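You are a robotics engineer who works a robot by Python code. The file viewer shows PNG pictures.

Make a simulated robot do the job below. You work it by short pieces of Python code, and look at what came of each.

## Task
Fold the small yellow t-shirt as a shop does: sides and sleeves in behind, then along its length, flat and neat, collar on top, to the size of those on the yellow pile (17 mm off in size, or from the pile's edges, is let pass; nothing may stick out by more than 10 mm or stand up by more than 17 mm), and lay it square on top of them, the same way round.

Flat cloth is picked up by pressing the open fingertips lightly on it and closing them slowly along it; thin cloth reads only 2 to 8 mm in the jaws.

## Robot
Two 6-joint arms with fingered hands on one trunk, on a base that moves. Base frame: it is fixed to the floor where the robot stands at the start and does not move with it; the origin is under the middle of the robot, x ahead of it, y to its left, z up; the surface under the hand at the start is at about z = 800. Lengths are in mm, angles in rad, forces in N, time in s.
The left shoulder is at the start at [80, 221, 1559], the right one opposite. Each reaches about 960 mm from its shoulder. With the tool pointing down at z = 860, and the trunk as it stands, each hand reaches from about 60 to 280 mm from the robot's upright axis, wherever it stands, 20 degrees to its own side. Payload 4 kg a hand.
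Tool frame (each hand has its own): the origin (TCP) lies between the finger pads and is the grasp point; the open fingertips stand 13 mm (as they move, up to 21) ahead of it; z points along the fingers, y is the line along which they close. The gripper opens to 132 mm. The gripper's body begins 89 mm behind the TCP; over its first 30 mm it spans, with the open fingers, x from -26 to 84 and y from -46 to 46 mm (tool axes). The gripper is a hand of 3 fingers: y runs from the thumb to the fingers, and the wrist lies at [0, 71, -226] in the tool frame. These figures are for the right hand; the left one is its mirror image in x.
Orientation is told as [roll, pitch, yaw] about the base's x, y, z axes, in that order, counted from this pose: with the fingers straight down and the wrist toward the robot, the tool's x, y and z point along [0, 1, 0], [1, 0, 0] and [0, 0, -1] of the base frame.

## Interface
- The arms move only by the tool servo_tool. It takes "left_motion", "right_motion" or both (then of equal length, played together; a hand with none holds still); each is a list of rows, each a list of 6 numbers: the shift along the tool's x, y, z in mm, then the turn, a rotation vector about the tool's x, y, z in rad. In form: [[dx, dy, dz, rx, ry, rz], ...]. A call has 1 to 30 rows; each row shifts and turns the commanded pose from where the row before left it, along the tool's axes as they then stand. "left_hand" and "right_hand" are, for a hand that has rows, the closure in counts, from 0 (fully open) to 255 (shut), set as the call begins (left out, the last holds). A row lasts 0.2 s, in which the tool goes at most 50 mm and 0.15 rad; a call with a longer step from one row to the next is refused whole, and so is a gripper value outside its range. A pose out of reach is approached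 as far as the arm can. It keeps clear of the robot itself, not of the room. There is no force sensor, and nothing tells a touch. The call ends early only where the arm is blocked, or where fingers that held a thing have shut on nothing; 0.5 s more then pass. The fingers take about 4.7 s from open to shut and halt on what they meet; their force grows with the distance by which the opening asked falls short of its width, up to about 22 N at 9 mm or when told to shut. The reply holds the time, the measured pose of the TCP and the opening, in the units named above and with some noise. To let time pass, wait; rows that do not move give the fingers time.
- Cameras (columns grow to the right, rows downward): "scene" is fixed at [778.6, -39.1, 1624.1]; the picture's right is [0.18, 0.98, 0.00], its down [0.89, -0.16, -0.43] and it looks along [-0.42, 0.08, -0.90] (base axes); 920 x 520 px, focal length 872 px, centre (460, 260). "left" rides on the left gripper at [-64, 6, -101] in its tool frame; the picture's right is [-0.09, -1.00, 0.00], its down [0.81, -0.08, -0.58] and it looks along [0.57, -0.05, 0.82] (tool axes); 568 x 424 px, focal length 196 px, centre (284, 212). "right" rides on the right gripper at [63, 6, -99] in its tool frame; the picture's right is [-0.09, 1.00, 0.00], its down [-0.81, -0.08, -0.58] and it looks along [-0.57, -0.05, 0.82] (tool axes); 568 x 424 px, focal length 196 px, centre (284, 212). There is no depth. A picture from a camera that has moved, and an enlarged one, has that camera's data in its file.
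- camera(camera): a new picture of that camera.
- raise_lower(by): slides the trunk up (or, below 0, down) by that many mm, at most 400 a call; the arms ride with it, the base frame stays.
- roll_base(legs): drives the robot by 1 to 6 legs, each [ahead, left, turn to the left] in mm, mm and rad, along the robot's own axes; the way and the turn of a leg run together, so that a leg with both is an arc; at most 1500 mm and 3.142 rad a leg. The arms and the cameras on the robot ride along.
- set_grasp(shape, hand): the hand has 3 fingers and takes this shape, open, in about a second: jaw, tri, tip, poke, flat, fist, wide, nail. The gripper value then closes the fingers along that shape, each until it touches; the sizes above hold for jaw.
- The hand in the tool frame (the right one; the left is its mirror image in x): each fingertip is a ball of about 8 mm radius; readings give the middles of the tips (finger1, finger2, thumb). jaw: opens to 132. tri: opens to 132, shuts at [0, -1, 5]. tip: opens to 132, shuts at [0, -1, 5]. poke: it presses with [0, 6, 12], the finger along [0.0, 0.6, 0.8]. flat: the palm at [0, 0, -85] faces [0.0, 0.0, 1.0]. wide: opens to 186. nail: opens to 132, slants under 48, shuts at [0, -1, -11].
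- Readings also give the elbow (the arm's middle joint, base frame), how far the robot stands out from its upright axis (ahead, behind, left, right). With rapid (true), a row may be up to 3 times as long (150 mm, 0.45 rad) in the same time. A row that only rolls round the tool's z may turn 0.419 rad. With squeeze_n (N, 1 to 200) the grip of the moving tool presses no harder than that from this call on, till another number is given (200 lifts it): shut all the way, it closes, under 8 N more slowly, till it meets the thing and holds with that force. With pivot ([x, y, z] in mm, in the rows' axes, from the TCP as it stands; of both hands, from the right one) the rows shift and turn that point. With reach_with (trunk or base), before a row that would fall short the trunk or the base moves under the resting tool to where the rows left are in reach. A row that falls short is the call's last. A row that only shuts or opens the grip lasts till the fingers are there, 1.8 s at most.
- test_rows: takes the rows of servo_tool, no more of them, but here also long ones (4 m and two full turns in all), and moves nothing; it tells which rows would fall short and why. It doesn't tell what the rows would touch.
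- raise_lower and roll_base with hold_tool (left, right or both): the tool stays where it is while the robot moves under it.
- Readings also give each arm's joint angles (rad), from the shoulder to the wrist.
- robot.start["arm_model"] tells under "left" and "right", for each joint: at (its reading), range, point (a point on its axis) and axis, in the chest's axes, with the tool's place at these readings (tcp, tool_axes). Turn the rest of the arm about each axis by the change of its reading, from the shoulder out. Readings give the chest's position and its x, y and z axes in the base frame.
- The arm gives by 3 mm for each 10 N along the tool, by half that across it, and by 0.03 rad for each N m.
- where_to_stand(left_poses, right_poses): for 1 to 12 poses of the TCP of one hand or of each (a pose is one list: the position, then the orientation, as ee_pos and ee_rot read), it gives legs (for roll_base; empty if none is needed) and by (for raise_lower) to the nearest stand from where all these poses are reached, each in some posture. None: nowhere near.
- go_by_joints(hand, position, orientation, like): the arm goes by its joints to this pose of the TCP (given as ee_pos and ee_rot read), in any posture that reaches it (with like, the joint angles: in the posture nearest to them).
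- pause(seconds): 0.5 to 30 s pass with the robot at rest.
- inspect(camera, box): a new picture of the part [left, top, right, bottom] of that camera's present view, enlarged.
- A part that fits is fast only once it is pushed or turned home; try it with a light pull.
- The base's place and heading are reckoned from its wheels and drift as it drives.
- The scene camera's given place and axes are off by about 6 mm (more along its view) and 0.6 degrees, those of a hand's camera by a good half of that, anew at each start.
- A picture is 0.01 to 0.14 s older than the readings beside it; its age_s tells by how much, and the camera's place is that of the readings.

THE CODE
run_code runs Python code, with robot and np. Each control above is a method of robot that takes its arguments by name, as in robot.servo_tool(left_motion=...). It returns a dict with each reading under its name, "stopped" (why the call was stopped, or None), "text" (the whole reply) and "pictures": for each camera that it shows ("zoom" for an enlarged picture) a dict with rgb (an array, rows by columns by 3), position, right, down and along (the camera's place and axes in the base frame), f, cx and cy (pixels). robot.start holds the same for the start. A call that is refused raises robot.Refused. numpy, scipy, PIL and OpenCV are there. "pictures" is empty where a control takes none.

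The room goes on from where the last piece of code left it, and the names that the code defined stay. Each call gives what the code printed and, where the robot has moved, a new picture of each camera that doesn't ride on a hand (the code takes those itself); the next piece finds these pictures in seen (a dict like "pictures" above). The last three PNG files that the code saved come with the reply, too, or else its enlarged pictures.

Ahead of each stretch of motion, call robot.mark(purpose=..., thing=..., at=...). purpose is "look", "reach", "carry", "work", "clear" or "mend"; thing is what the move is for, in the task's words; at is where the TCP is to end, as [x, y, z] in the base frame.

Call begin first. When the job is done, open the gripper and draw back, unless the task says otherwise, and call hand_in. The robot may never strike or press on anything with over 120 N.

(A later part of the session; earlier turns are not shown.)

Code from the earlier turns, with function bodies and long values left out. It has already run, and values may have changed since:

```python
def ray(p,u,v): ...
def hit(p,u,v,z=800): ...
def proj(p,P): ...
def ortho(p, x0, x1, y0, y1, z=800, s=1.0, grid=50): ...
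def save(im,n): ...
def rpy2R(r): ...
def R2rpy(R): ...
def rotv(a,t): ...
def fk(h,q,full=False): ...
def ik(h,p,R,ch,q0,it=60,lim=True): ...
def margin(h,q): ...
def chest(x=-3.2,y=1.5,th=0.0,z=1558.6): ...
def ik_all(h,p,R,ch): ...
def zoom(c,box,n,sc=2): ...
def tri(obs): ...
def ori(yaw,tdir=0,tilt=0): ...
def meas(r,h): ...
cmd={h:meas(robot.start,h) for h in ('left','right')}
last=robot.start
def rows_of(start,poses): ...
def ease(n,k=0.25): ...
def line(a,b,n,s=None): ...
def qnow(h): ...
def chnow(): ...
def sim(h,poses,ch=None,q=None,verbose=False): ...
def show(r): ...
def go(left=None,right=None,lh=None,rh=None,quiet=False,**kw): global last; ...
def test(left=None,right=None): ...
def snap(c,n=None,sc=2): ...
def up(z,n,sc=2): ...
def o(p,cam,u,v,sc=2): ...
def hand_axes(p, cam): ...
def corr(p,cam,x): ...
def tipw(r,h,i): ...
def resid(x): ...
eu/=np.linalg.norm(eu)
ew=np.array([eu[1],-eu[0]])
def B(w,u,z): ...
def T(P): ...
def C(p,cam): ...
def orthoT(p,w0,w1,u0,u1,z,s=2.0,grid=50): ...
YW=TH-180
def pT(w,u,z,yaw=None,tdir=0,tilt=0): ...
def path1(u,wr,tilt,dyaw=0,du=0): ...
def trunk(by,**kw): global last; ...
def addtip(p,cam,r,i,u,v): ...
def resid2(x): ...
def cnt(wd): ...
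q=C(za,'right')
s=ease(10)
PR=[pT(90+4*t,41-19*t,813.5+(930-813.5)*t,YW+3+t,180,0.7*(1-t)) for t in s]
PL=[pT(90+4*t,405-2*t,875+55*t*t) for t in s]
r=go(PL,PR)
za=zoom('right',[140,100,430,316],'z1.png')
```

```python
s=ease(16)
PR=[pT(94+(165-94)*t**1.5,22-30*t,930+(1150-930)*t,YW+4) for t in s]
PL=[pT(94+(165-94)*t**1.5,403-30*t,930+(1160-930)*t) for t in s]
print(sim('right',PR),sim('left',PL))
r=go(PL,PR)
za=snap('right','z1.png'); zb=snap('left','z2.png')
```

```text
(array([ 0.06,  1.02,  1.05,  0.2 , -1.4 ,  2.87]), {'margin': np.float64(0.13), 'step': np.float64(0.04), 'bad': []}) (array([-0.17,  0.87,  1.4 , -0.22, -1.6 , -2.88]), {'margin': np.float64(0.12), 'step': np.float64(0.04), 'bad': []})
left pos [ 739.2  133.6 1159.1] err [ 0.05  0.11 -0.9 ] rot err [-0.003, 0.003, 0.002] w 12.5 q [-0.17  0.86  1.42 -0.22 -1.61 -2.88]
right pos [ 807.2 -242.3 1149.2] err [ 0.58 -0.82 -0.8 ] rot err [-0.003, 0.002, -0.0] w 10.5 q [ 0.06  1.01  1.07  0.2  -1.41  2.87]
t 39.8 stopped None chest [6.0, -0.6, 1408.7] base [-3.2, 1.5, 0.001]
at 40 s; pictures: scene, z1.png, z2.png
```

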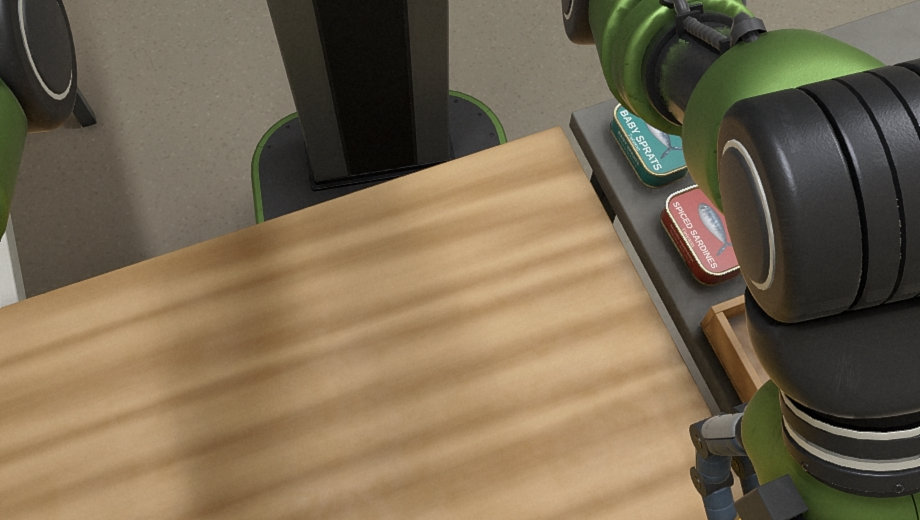

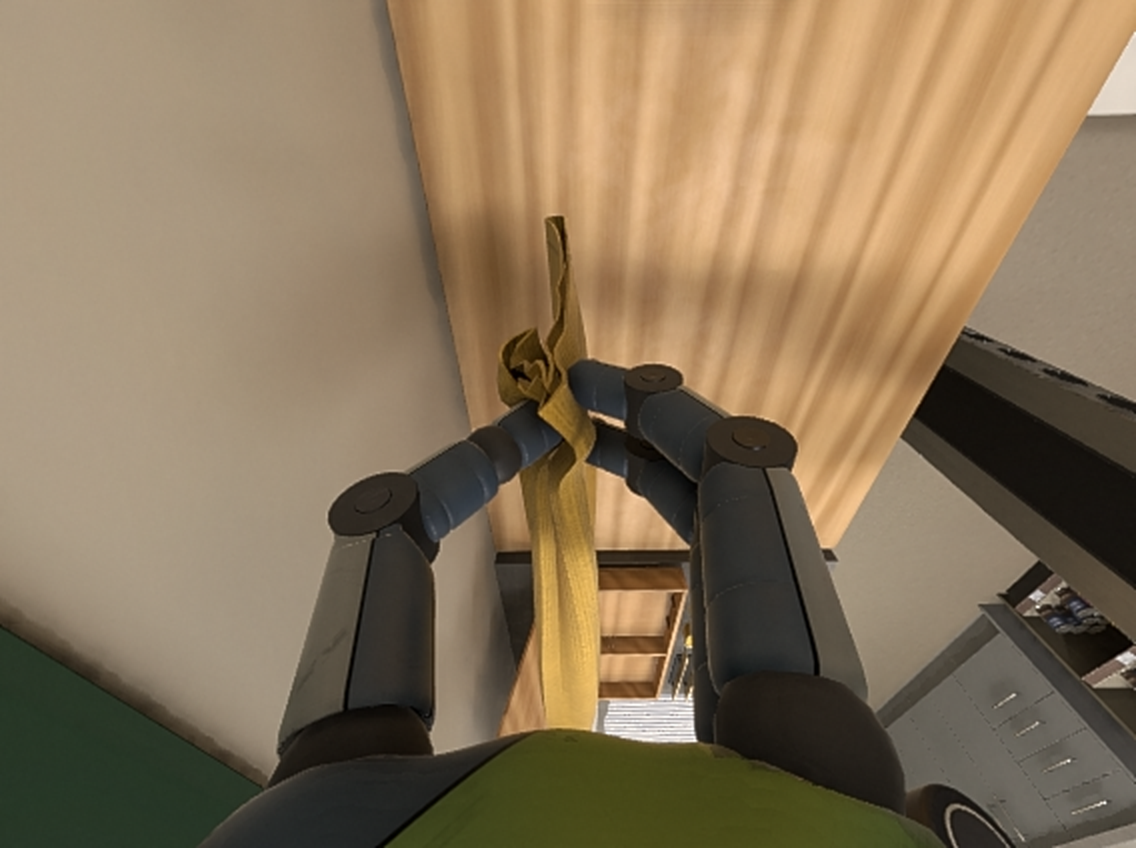

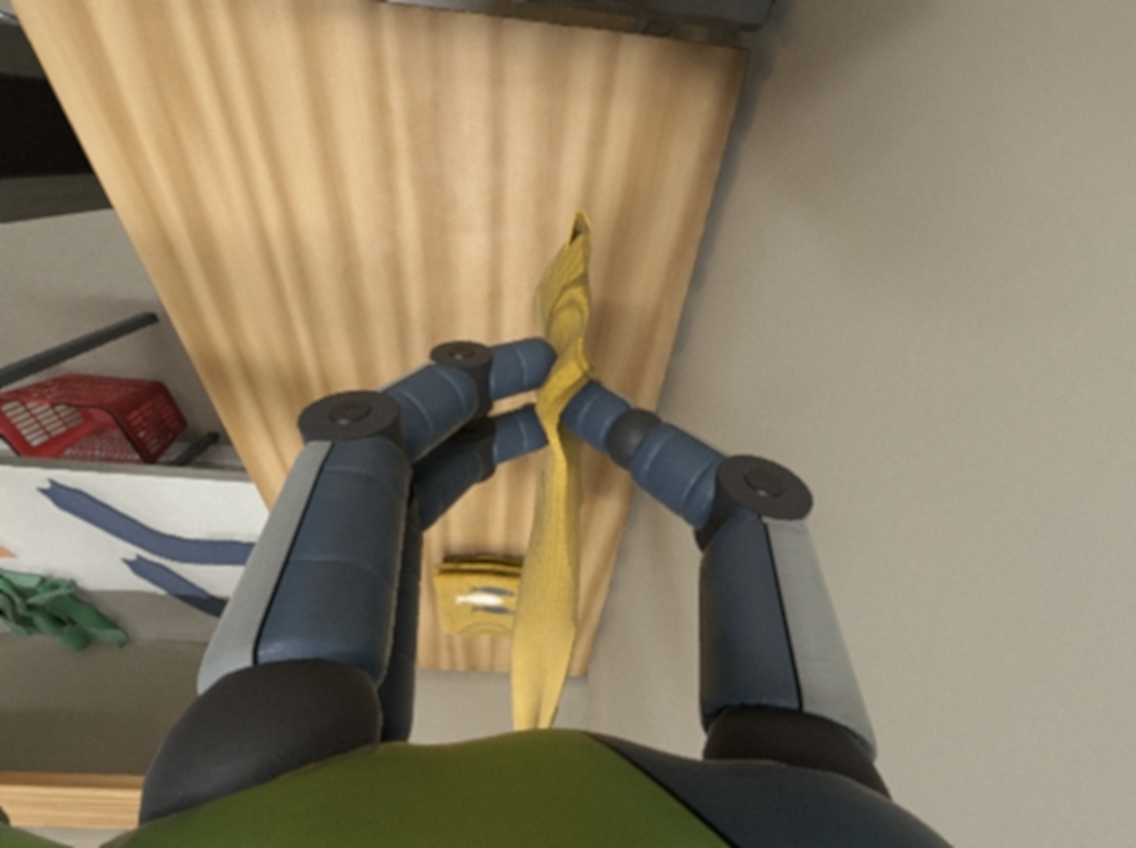

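```python
def tool_hit(p,cam,u,v,xplane):
    q=C(p,cam); P,R=meas(last,cam); o_=R.T@(q['position']-P); d=R.T@ray(q,u,v)
    return o_+d*(xplane-o_[0])/d[0]
for nm,(u,v,x) in dict(f_dist=(653,378,21),f_dist_out=(683,378,21),f_kn=(748,440,23),f_kn_out=(798,442,23),f_prox_out=(866,690,22),th_dist=(490,445,8),th_kn=(375,500,11),th_kn_out=(329,515,11),th_prox=(282,740,10)).items(): print(nm,tool_hit(za,'right',u/2,v/2,x))
```

```text
f_dist [ 21.    24.19 -13.46]
f_dist_out [ 21.    31.65 -14.67]
f_kn [ 23.    36.96 -44.14]
f_kn_out [ 23.    45.59 -45.73]
f_prox_out [ 22.    34.07 -86.26]
th_dist [  8.   -20.54 -20.32]
th_kn [ 11.   -42.67 -41.76]
th_kn_out [ 11.   -51.5  -45.51]
th_prox [ 10.   -37.73 -85.51]
at 40 s; pictures: none, as the robot has not moved
```

```python
def lay1(t,h):
    w=165-345*t
    zt=1160-338*np.interp(t,[0,0.04,0.15,0.5,1],[0,0.07,0.17,0.48,1])
    tilt=45*np.clip((t-0.15)/0.85,0,1)
    if h=='left': return pT(w,373,zt,None,0,tilt)
    return pT(w+10*t,-8,zt-10*(1-t),YW+4,0,tilt)
s=ease(30,0.15); s=s*0.55
s2=0.55+0.45*ease(22,0.2)
PL=[lay1(t,'left') for t in np.r_[s,s2]]; PR=[lay1(t,'right') for t in np.r_[s,s2]]
print(sim('left',PL),sim('right',PR))
s=ease(30,0.15)*0.8
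PL=[lay1(t,'left') for t in s]; PR=[lay1(t,'right') for t in s]
test(PL,PR)
```

```text
(array([-1.04, -0.4 ,  1.74, -1.56, -1.2 , -1.36]), {'margin': np.float64(0.12), 'step': np.float64(0.08), 'bad': []}) (array([ 0.57, -0.37,  1.73,  1.66, -0.8 ,  1.3 ]), {'margin': np.float64(0.13), 'step': np.float64(0.1), 'bad': []})
left_motion max step 15.1 0.028
right_motion max step 14.6 0.028
every row is in reach
left fingertips at the last pose, as now bent (base frame): [[459.0, 95.0, 883.0], [464.0, 71.0, 884.0], [474.0, 85.0, 896.0]]
right fingertips at the last pose, as now bent (base frame): [[541.0, -303.0, 884.0], [536.0, -279.0, 883.0], [550.0, -288.0, 894.0]]
at 40 s; pictures: scene
```

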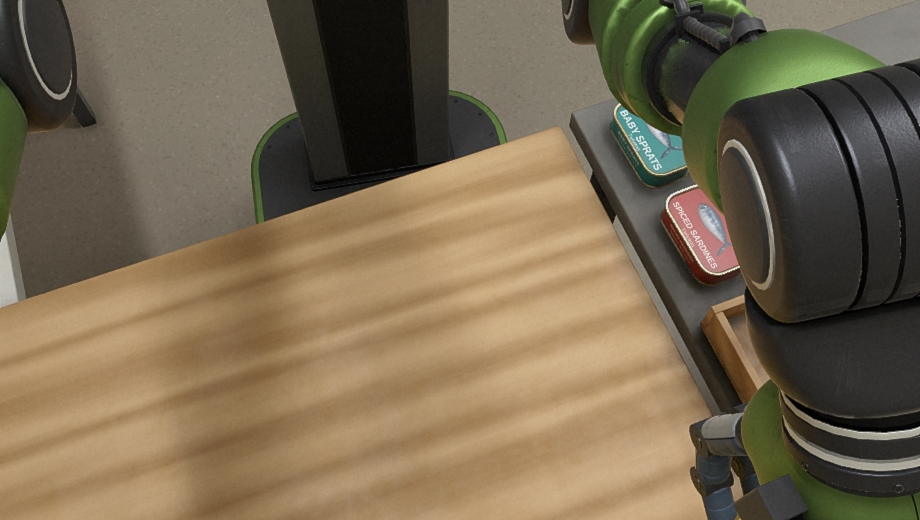

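```python
robot.mark(purpose='work',thing='yellow t-shirt, lay it face down with the first side folded in',at=[float(v) for v in B(-170,-8,822)])
s=ease(22,0.15)*0.55
r=go([lay1(t,'left') for t in s],[lay1(t,'right') for t in s])
za=snap('right','z1.png'); zb=snap('left','z2.png')
```

```text
left pos [552.6  99.5 979.8] err [ 0.2  -0.39 -0.38] rot err [-0.0, 0.002, 0.004] w 12.3 q [-0.42  0.    2.07 -0.57 -1.16 -2.57]
right pos [ 625.4 -274.5  975.7] err [ 0.12 -0.39  0.02] rot err [-0.001, 0.001, 0.001] w 10.4 q [ 0.21  0.13  1.91  0.44 -1.06  2.66]
t 45.0 stopped None chest [2.7, -0.6, 1408.7] base [-3.2, 1.5, 0.001]
at 45 s; pictures: scene, z1.png, z2.png
```

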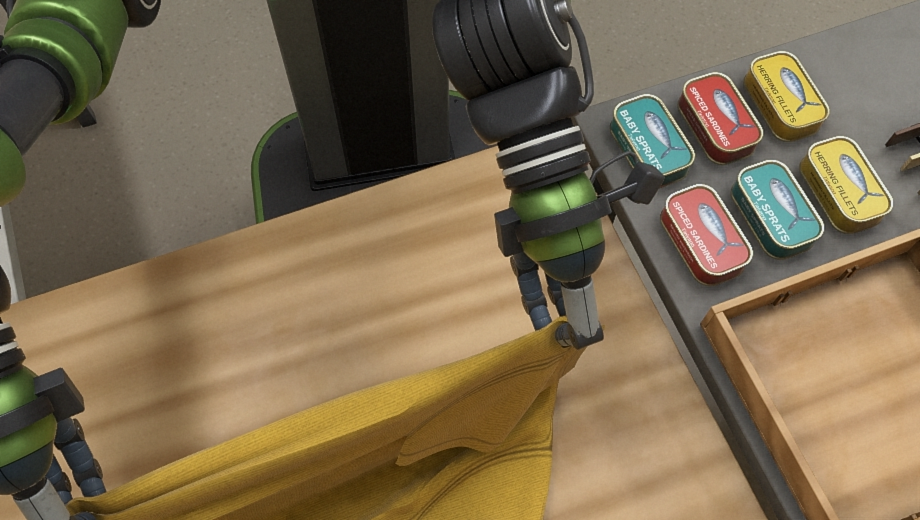

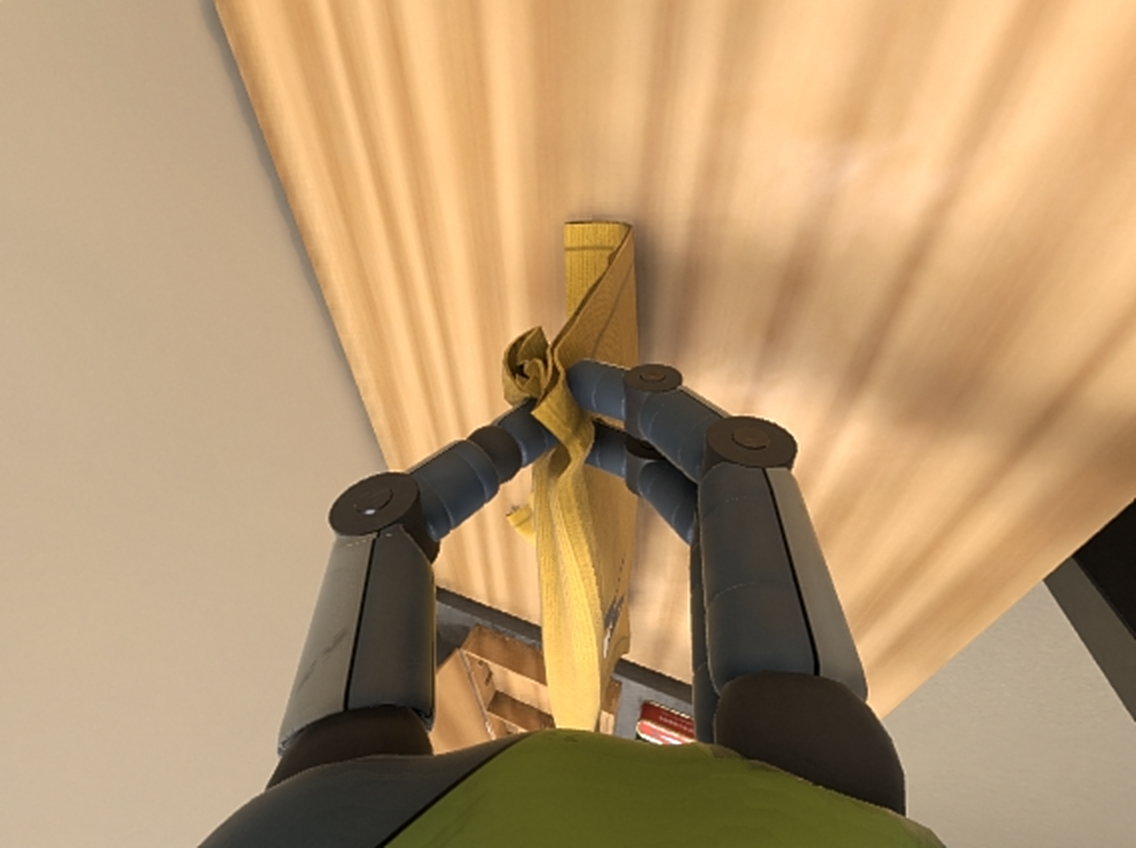

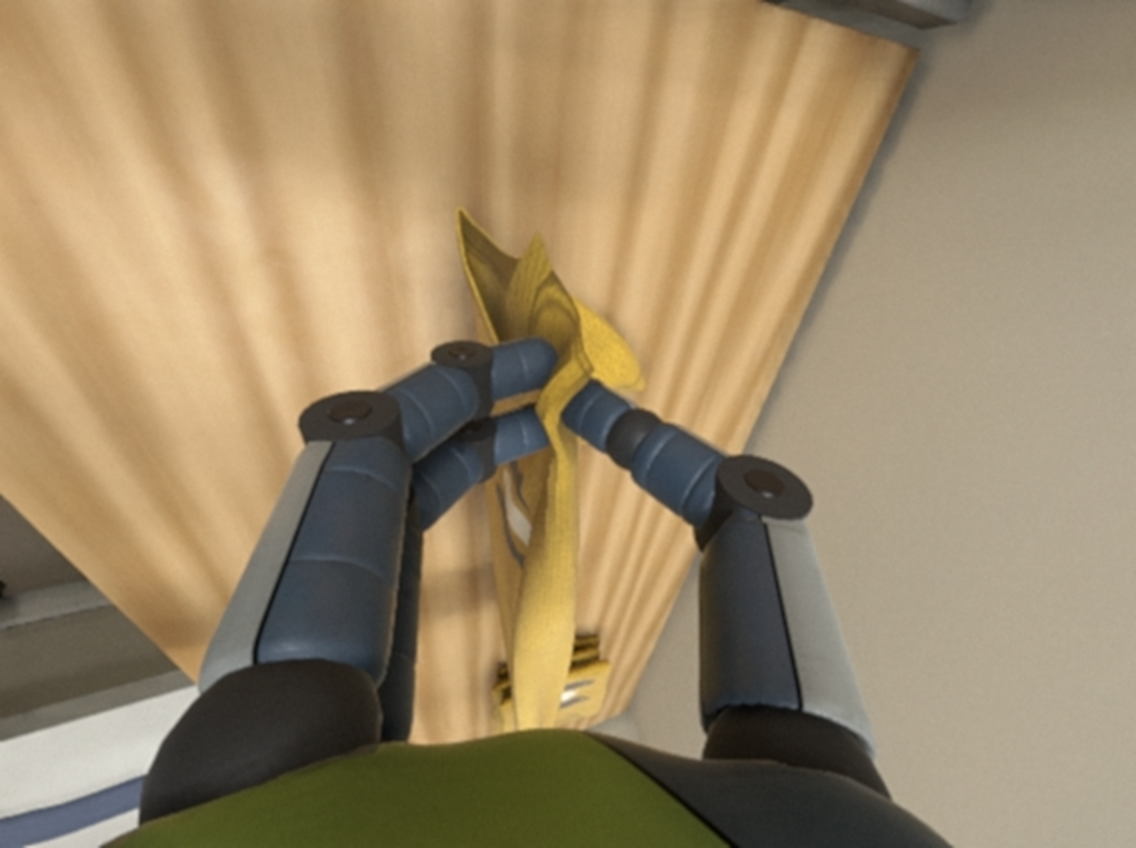

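```python
def lay1b(t,h):
    p,R=lay1(t,h); k=(t-0.55)/0.45
    return p-np.r_[ew,0]*(14*min(1,k*2.5)),R
s2=0.55+0.45*ease(22,0.2)
r=go([lay1b(t,'left') for t in s2],[lay1b(t,'right') for t in s2])
za=snap('right','z1.png'); zb=snap('left','z2.png')
save(orthoT(C(seen['scene'] if False else snap('scene'),'scene'),-320,150,-100,500,808,s=1.8),'o1.png')
```

```text
left pos [386.1  69.9 821.5] err [ 0.27 -0.02 -0.5 ] rot err [0.003, 0.004, 0.003] w 12.1 q [-1.09 -0.4   1.73 -1.55 -1.25 -1.36]
right pos [ 462.6 -303.8  821.4] err [-0.54 -0.52 -0.6 ] rot err [-0.007, 0.001, -0.002] w 10.4 q [ 0.61 -0.39  1.73  1.66 -0.83  1.28]
t 50.3 stopped None chest [1.0, -0.2, 1408.7] base [-3.2, 1.5, 0.001]
at 50 s; pictures: scene, z1.png, z2.png, o1.png
```

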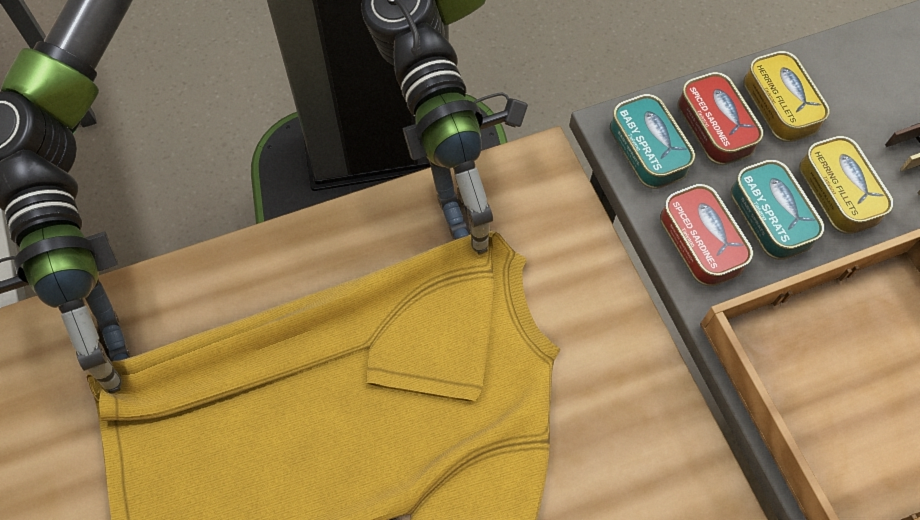

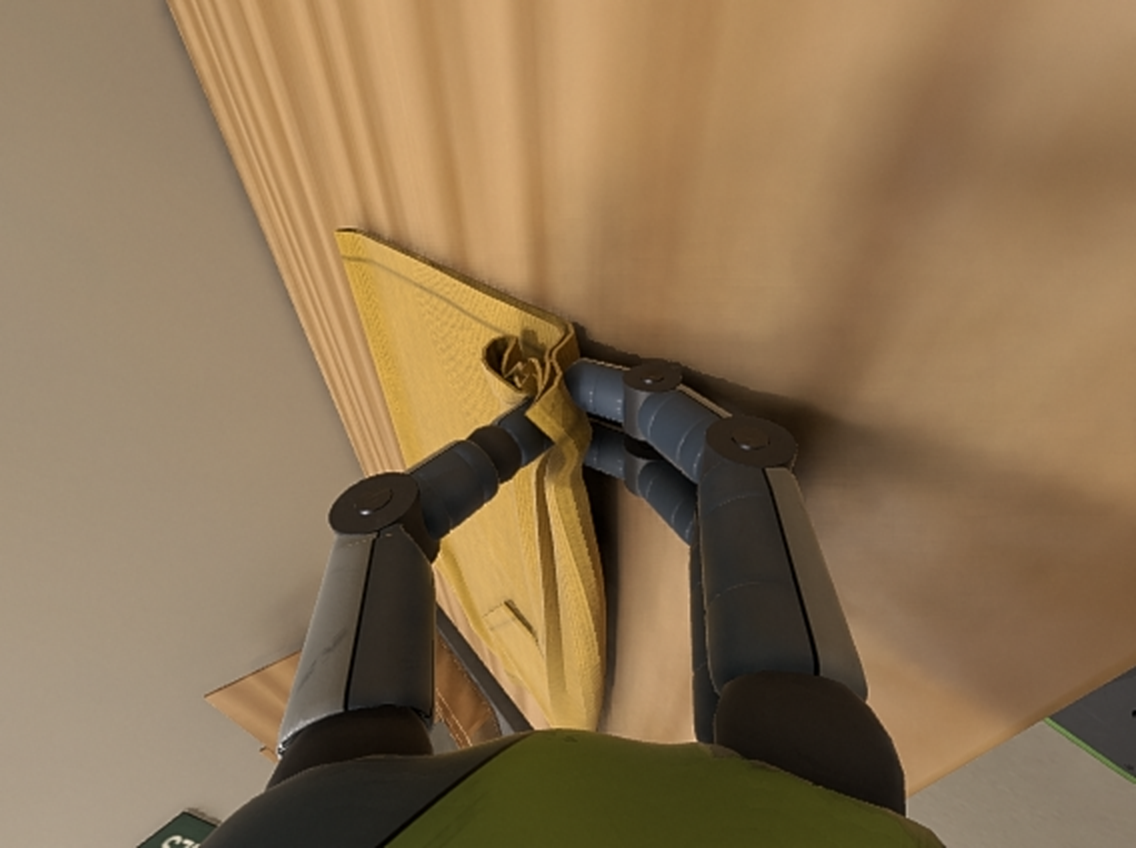

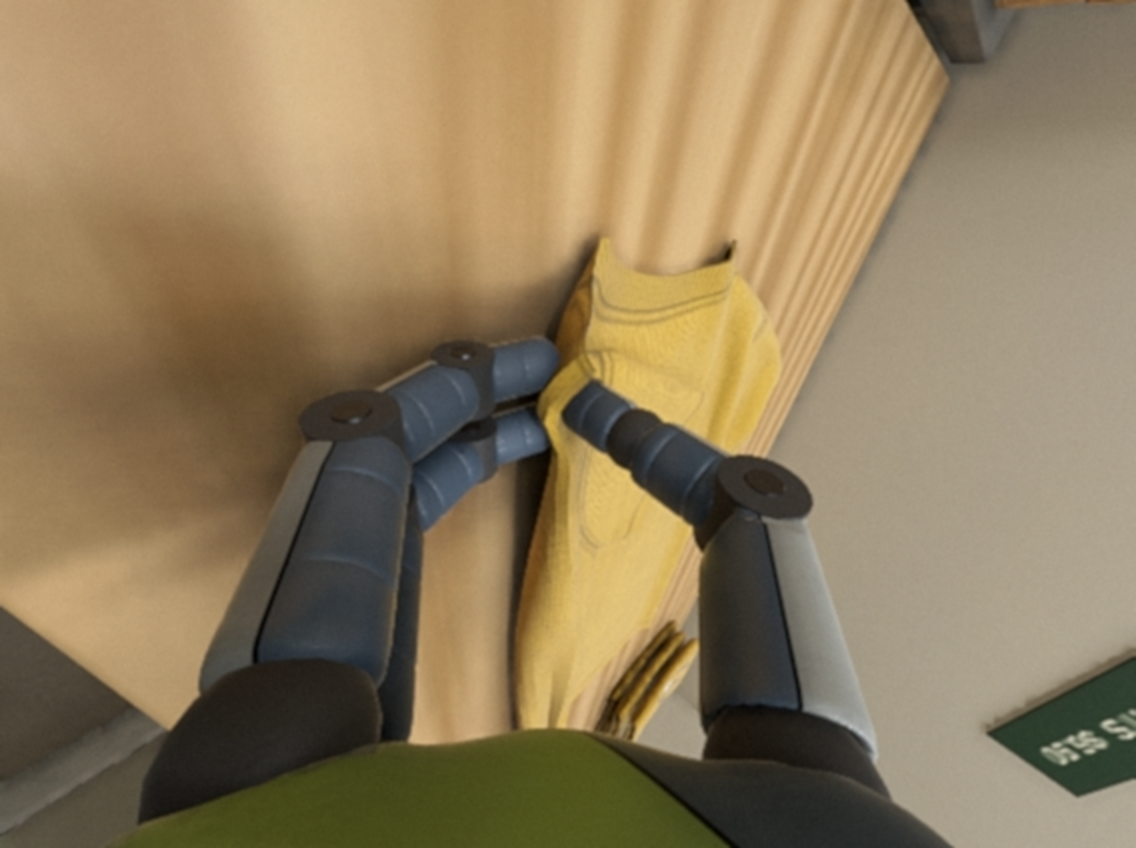

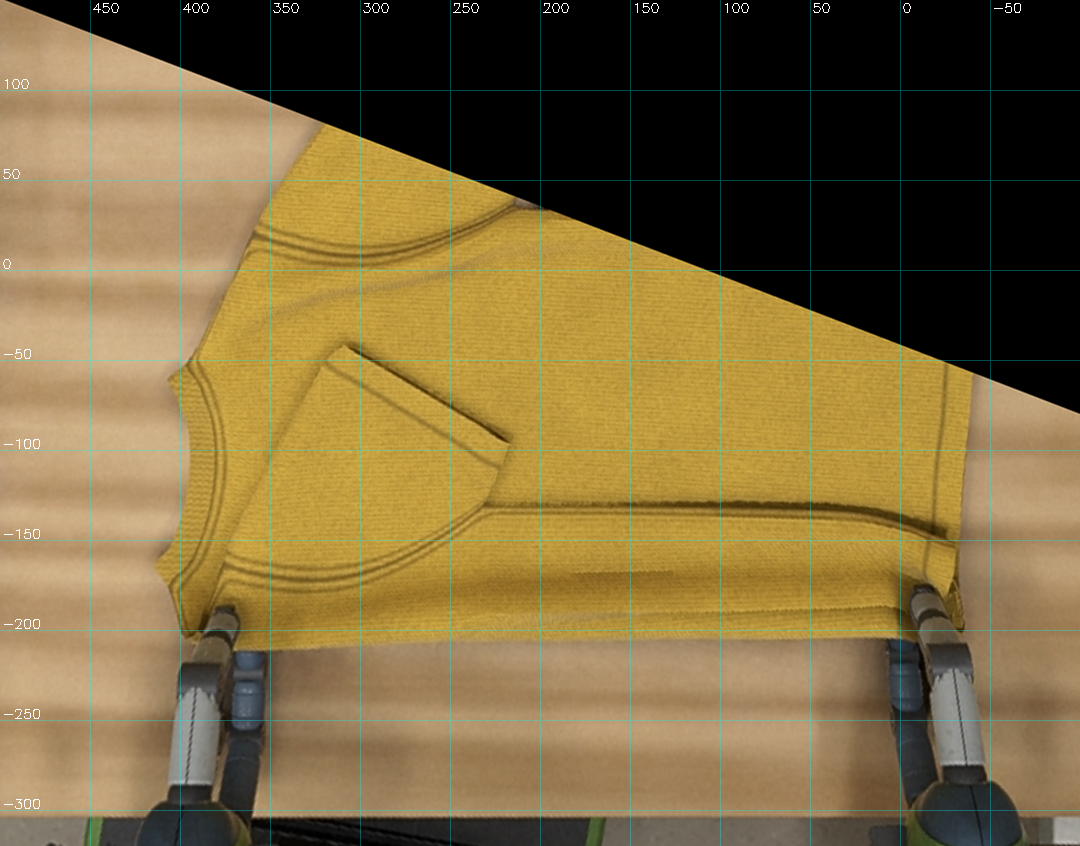

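```python
robot.mark(purpose='clear',thing='yellow t-shirt, first side fold',at=[float(v) for v in B(-222,-8,870)])
def shift(pose,dw=0,du=0,dz=0): return (pose[0]+np.r_[ew*dw+eu*du,dz],pose[1])
st=[(0,1.5),(-1,3.5),(-3,5.5),(-7,7.5),(-14,8),(-22,9),(-30,11),(-36,17),(-39,28),(-39,42),(-38,52)]
r=go([shift(cmd['left'],dw,0,dz) for dw,dz in st],[shift(cmd['right'],dw,0,dz) for dw,dz in st],lh=cnt(32),rh=cnt(32))
za=zoom('right',[140,100,430,316],'z1.png'); zb=snap('left','z2.png')
S2=snap('scene'); save(orthoT(C(S2,'scene'),-320,150,-100,500,808,s=1.8),'o1.png')
```

```text
left pos [364.1  66.1 830.6] err [ 15.67   2.91 -43.4 ] rot err [0.001, -0.004, 0.002] w 32.5 q [-1.19 -0.42  1.77 -1.53 -1.36 -1.36]
right pos [ 451.5 -305.8  830.1] err [ 25.76   4.21 -43.9 ] rot err [-0.006, 0.001, -0.001] w 33.1 q [ 0.65 -0.42  1.77  1.64 -0.87  1.31]
t 52.2 stopped None chest [0.6, -0.1, 1408.7] base [-3.2, 1.5, 0.001]
!! time: 52.2
left_ee_pos: [364.1, 66.1, 830.6]
left_ee_rot: [0.0, 0.789, -2.962]
left_width: 32.5
left_shape: jaw
left_fingertips: [[-11.5, 24.0, 5.2], [12.2, 25.0, 4.5], [-0.1, -26.6, 4.8]]
left_joint angles: [-1.189, -0.421, 0.0, 1.772, -1.532, -1.356, -1.363]
left_elbow: [36.0, 331.0, 1051.0]
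right_ee_pos: [451.5, -305.8, 830.1]
right_ee_rot: [0.077, 0.78, -2.861]
right_width: 33.1
right_shape: jaw
right_fingertips: [[12.4, 24.6, 5.9], [-12.2, 25.1, 6.0], [0.2, -25.0, 4.3]]
right_joint angles: [0.649, -0.419, 0.0, 1.773, 1.635, -0.869, 1.309]
right_elbow: [-14.0, -150.0, 1051.0]
right hand out of reach, approached as far as the arm can: row 6 (row 6: the arm would meet the robot's body; short by 8.0 mm and 0.0 rad)
left joints allow a turn about the tool's z of: [1.047, -1.571]
right joints allow a turn about the tool's z of: [0.0, -4.887]
trunk travel left (down, up): [-661.0, 179.0]
robot x, y, heading: [-3.2, 1.5, 0.001]
stands out: [480.0, 290.0, 400.0, 410.0]
chest position: [0.6, -0.1, 1408.7]
chest axes: [[1.0, -0.0001, -0.0005], [0.0001, 1.0, 0.0], [0.0005, 0.0, 1.0]]
at 52 s; pictures: scene, z1.png, z2.png, o1.png
```

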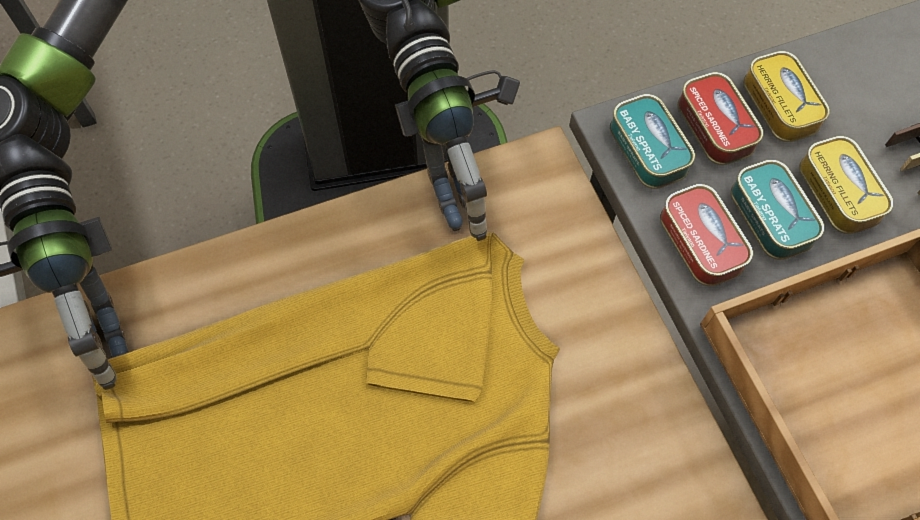

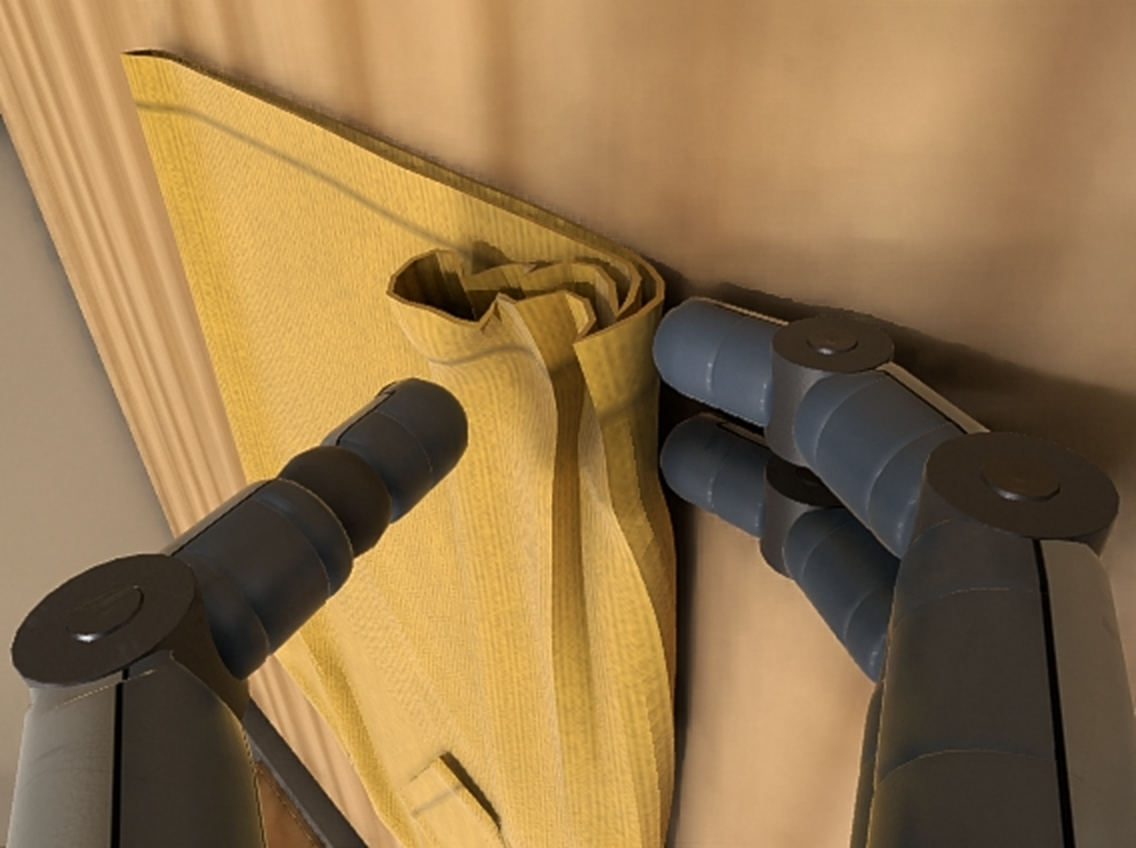

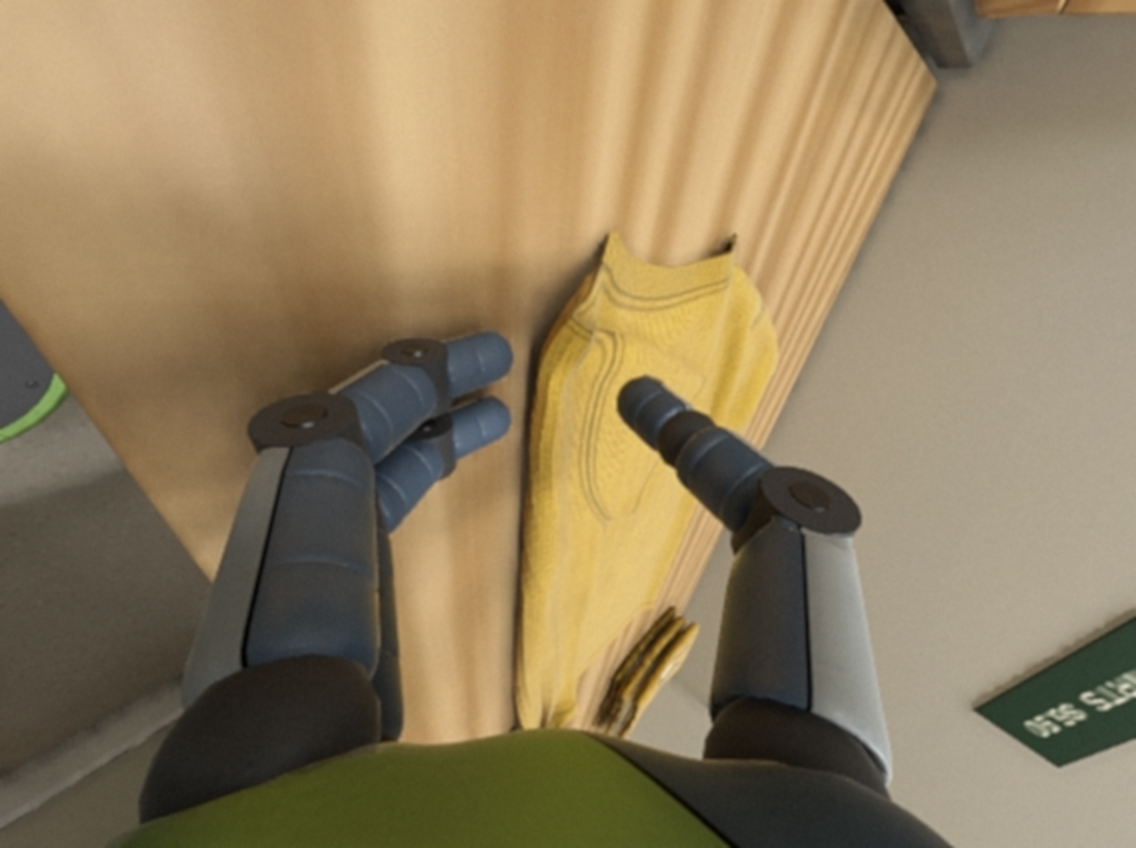

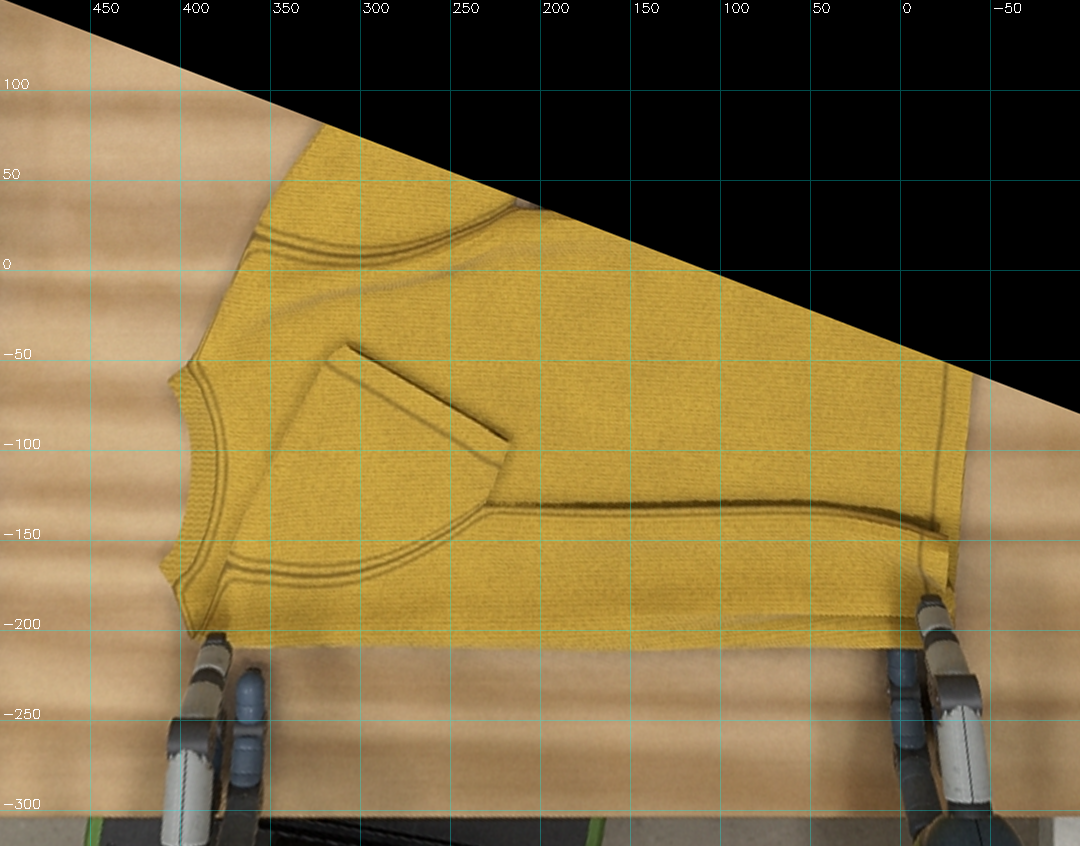

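```python
def resync(*hs):
    for h in hs: cmd[h]=meas(last,h)
resync('left','right')
print(T(cmd['left'][0]),T(cmd['right'][0]))
wl,wr_=T(cmd['left'][0])[0],T(cmd['right'][0])[0]
def smooth(way,n,s=None):
    """spline through waypoints given as parameter rows"""
    from scipy.interpolate import PchipInterpolator
    way=np.array(way,float); f=PchipInterpolator(way[:,0],way[:,1:]); s=ease(n) if s is None else s
    return f(s*way[-1,0])
wl_=smooth([[0,wl,373,830.6,45],[1,wl-2,373,842,38],[2,wl,373,868,30],[4,-120,350,930,15],[7,40,320,960,0]],20)
wr2=smooth([[0,wr_,-8,830,45],[1,wr_-8,-8,838,36],[2,wr_-8,-8,864,28],[4,-130,-12,920,14],[7,0,-20,945,0]],20)
PL=[pT(w,u,z,None,0,t) for w,u,z,t in wl_]; PR=[pT(w,u,z,YW+4,0,t) for w,u,z,t in wr2]
print(sim('left',PL),sim('right',PR)); test(PL,PR)
```

```text
[-216.06  373.08  830.6 ] [-195.9    -8.41  830.1 ]
(array([-0.35,  0.41,  1.59, -0.33, -1.39, -2.66]), {'margin': np.float64(0.34), 'step': np.float64(0.17), 'bad': []}) (array([ 0.16,  0.39,  1.58,  0.26, -1.32,  2.76]), {'margin': np.float64(0.24), 'step': np.float64(0.16), 'bad': []})
left_motion max step 31.9 0.063
right_motion max step 25.2 0.062
right hand would fall short: row 3, 4, 5, 6, 7 (row 3: the arm would meet the robot's body; short by 3.0 mm and 0.035 rad; another posture of the arm reaches the last pose; with reach_with the robot looks for a place from which the rows are in reach)
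left fingertips at the last pose, as now bent (base frame): [[601.0, 66.0, 954.0], [604.0, 42.0, 954.0], [652.0, 63.0, 955.0]]
right fingertips at the last pose, as now bent (base frame): [[626.0, -300.0, 940.0], [620.0, -277.0, 939.0], [671.0, -277.0, 941.0]]
at 52 s; pictures: scene
```

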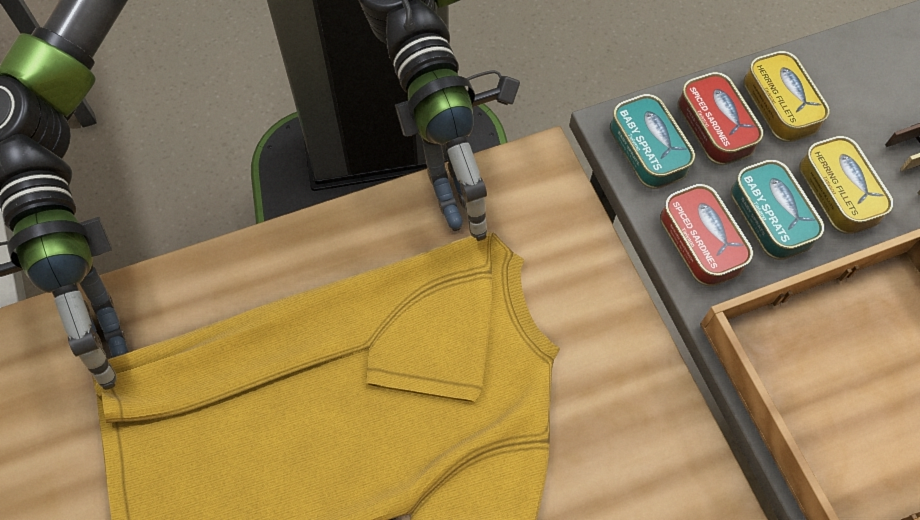

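```python
wr2=smooth([[0,wr_,-8.4,830,45],[1,wr_,-8,834,33],[2,wr_+2,-8,856,22],[4,-130,-12,920,10],[7,0,-20,945,0]],20)
PR=[pT(w,u,z,YW+4,0,t) for w,u,z,t in wr2]
def ok(left=None,right=None,**kw):
    a={}
    if left is not None: a['left_motion']=rows_of(cmd['left'],left)
    if right is not None: a['right_motion']=rows_of(cmd['right'],right)
    for k in a:
        m=np.array(a[k]); 
        if np.linalg.norm(m[:,:3],axis=1).max()>50 or np.linalg.norm(m[:,3:],axis=1).max()>0.15: print('too long',k,np.linalg.norm(m[:,:3],axis=1).max(),np.linalg.norm(m[:,3:],axis=1).max()); return False
    t=robot.test_rows(**a)['text']
    good=t.startswith('every row is in reach')
    if not good: print(t)
    return good
if ok(PL,PR):
    robot.mark(purpose='reach',thing='yellow t-shirt, far sleeve and hem corner',at=[float(v) for v in B(30,-20,814)])
    r=go(PL,PR,lh=cnt(50),rh=cnt(50))
    R3=snap('right','z1.png'); L3=snap('left','z2.png'); S3=snap('scene')
    save(orthoT(C(L3,'left'),-260,200,-100,460,806,s=1.8),'o1.png')
```

```text
left pos [626.4  58.3 958.8] err [ 0.89 -0.9  -1.2 ] rot err [0.003, 0.002, -0.001] w 50.7 q [-0.35  0.39  1.61 -0.34 -1.39 -2.66]
right pos [ 646.5 -283.   944.8] err [ 0.15 -0.49 -0.2 ] rot err [0.007, -0.0, -0.002] w 50.3 q [ 0.16  0.37  1.6   0.27 -1.32  2.76]
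t 56.9 stopped None chest [4.0, -0.9, 1408.7] base [-3.2, 1.5, 0.001]
at 57 s; pictures: scene, z1.png, z2.png, o1.png
```

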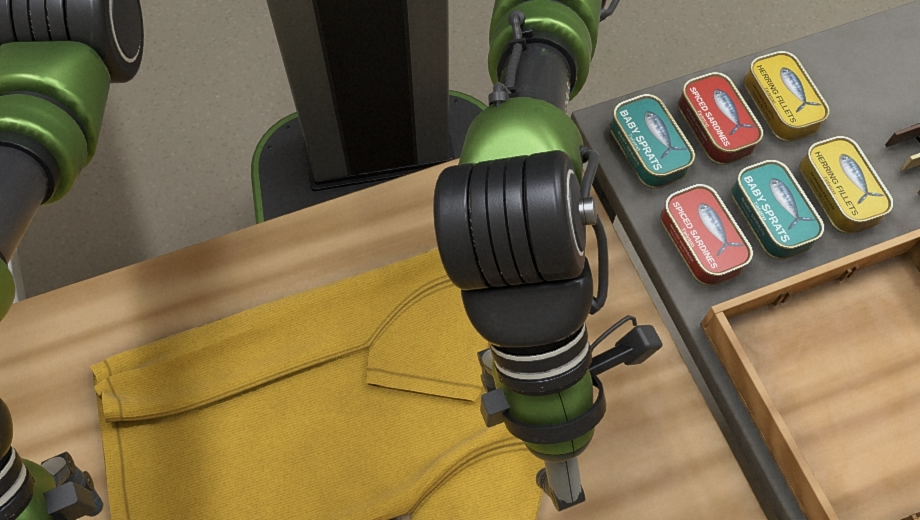

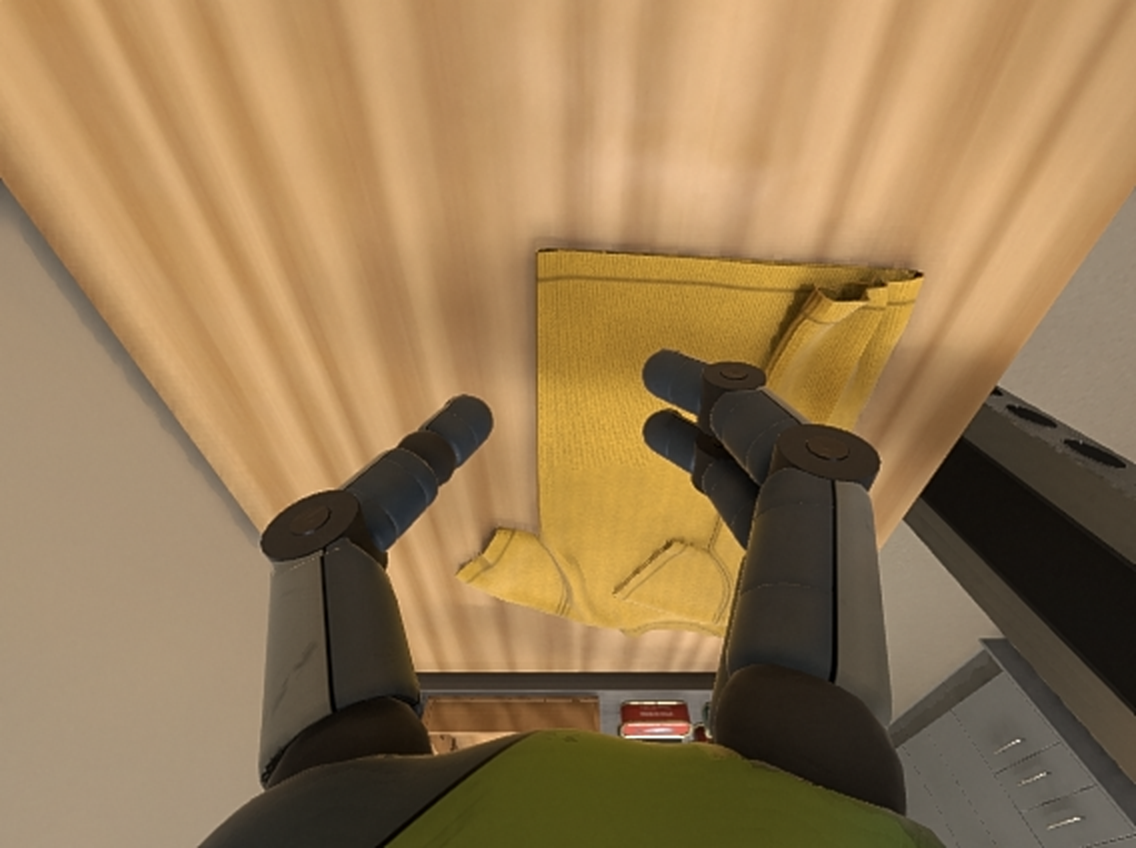

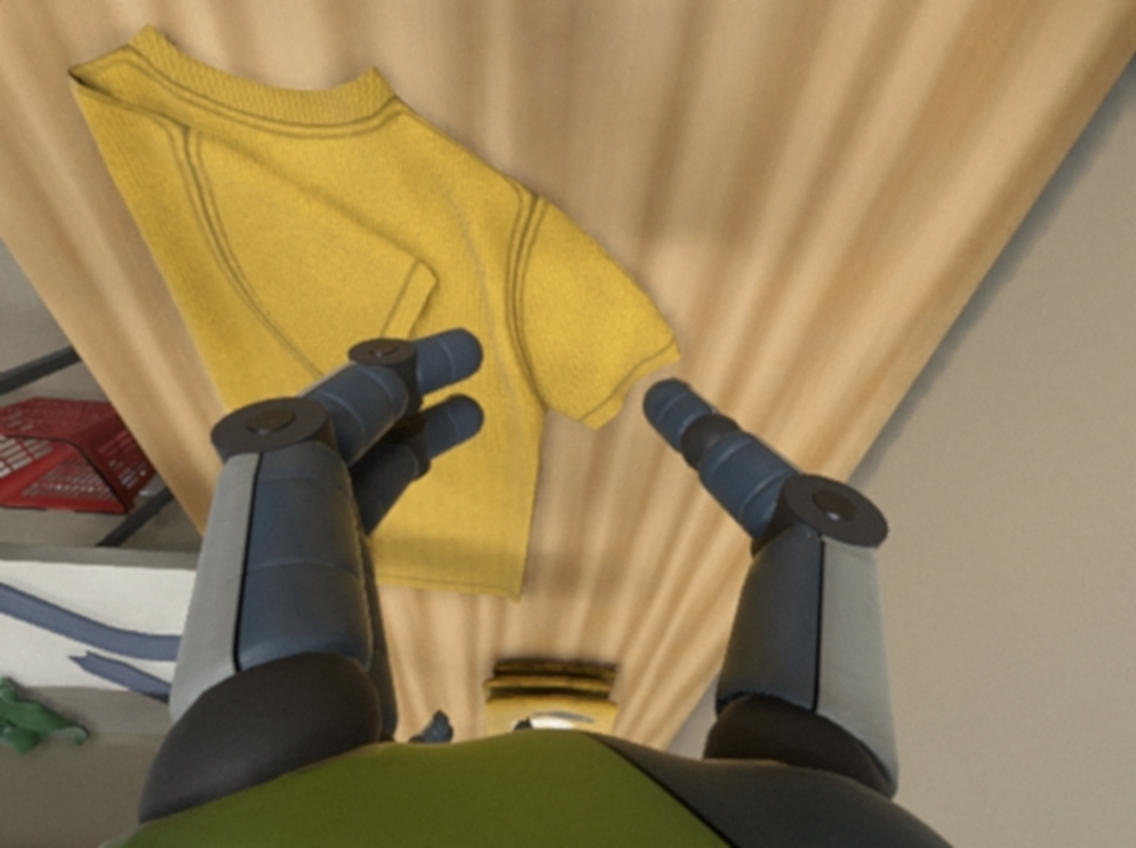

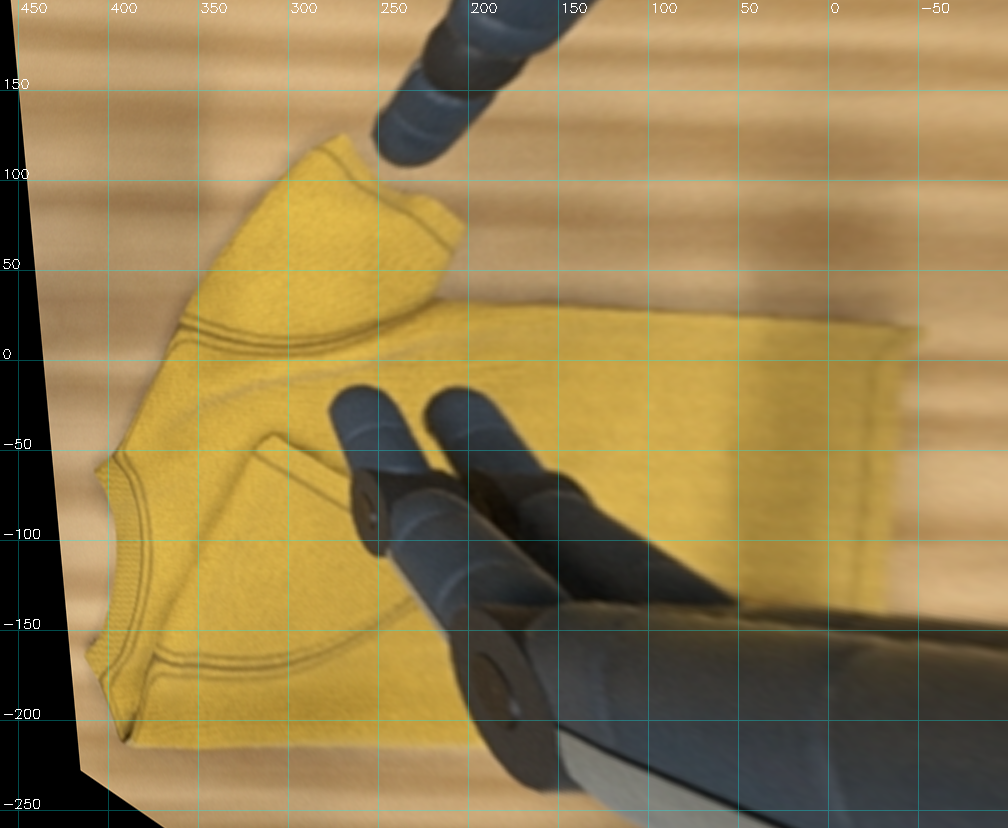

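```python
Za=zoom('left',[200,70,380,230],'z1.png'); Zb=zoom('right',[255,100,475,200],'z2.png'); Zc=zoom('right',[215,245,335,325],'z3.png')
q=C(R3,'right')
for nm,(u,v,z) in dict(hemF=(537,250,806),hemN=(923,272,806),pit=(541,538,806),tip=(455,574,806),under=(497,528,808)).items(): print(nm,T(hit(q,u/2,v/2,z)))
print(tri([(q,455/2,574/2),(C(L3,'left'),680/2,357/2)]), T(tri([(q,455/2,574/2),(C(L3,'left'),680/2,357/2)])[0]), T(tri([(q,537/2,250/2),(C(L3,'left'),520/2,600/2)])[0]))
```

```text
hemF [ 18.02 -43.9  806.  ]
hemN [-209.88  -27.05  806.  ]
pit [ 31.57 213.5  806.  ]
tip [125.24 270.47 806.  ]
under [ 71.35 195.92 808.  ]
(array([718.41,  25.78, 805.93]), [0.216761376001905, 0.2167613760018913]) [125.51 270.66 805.93] [ 18.6  -44.27 807.57]
at 57 s; pictures: z1.png, z2.png, z3.png
```

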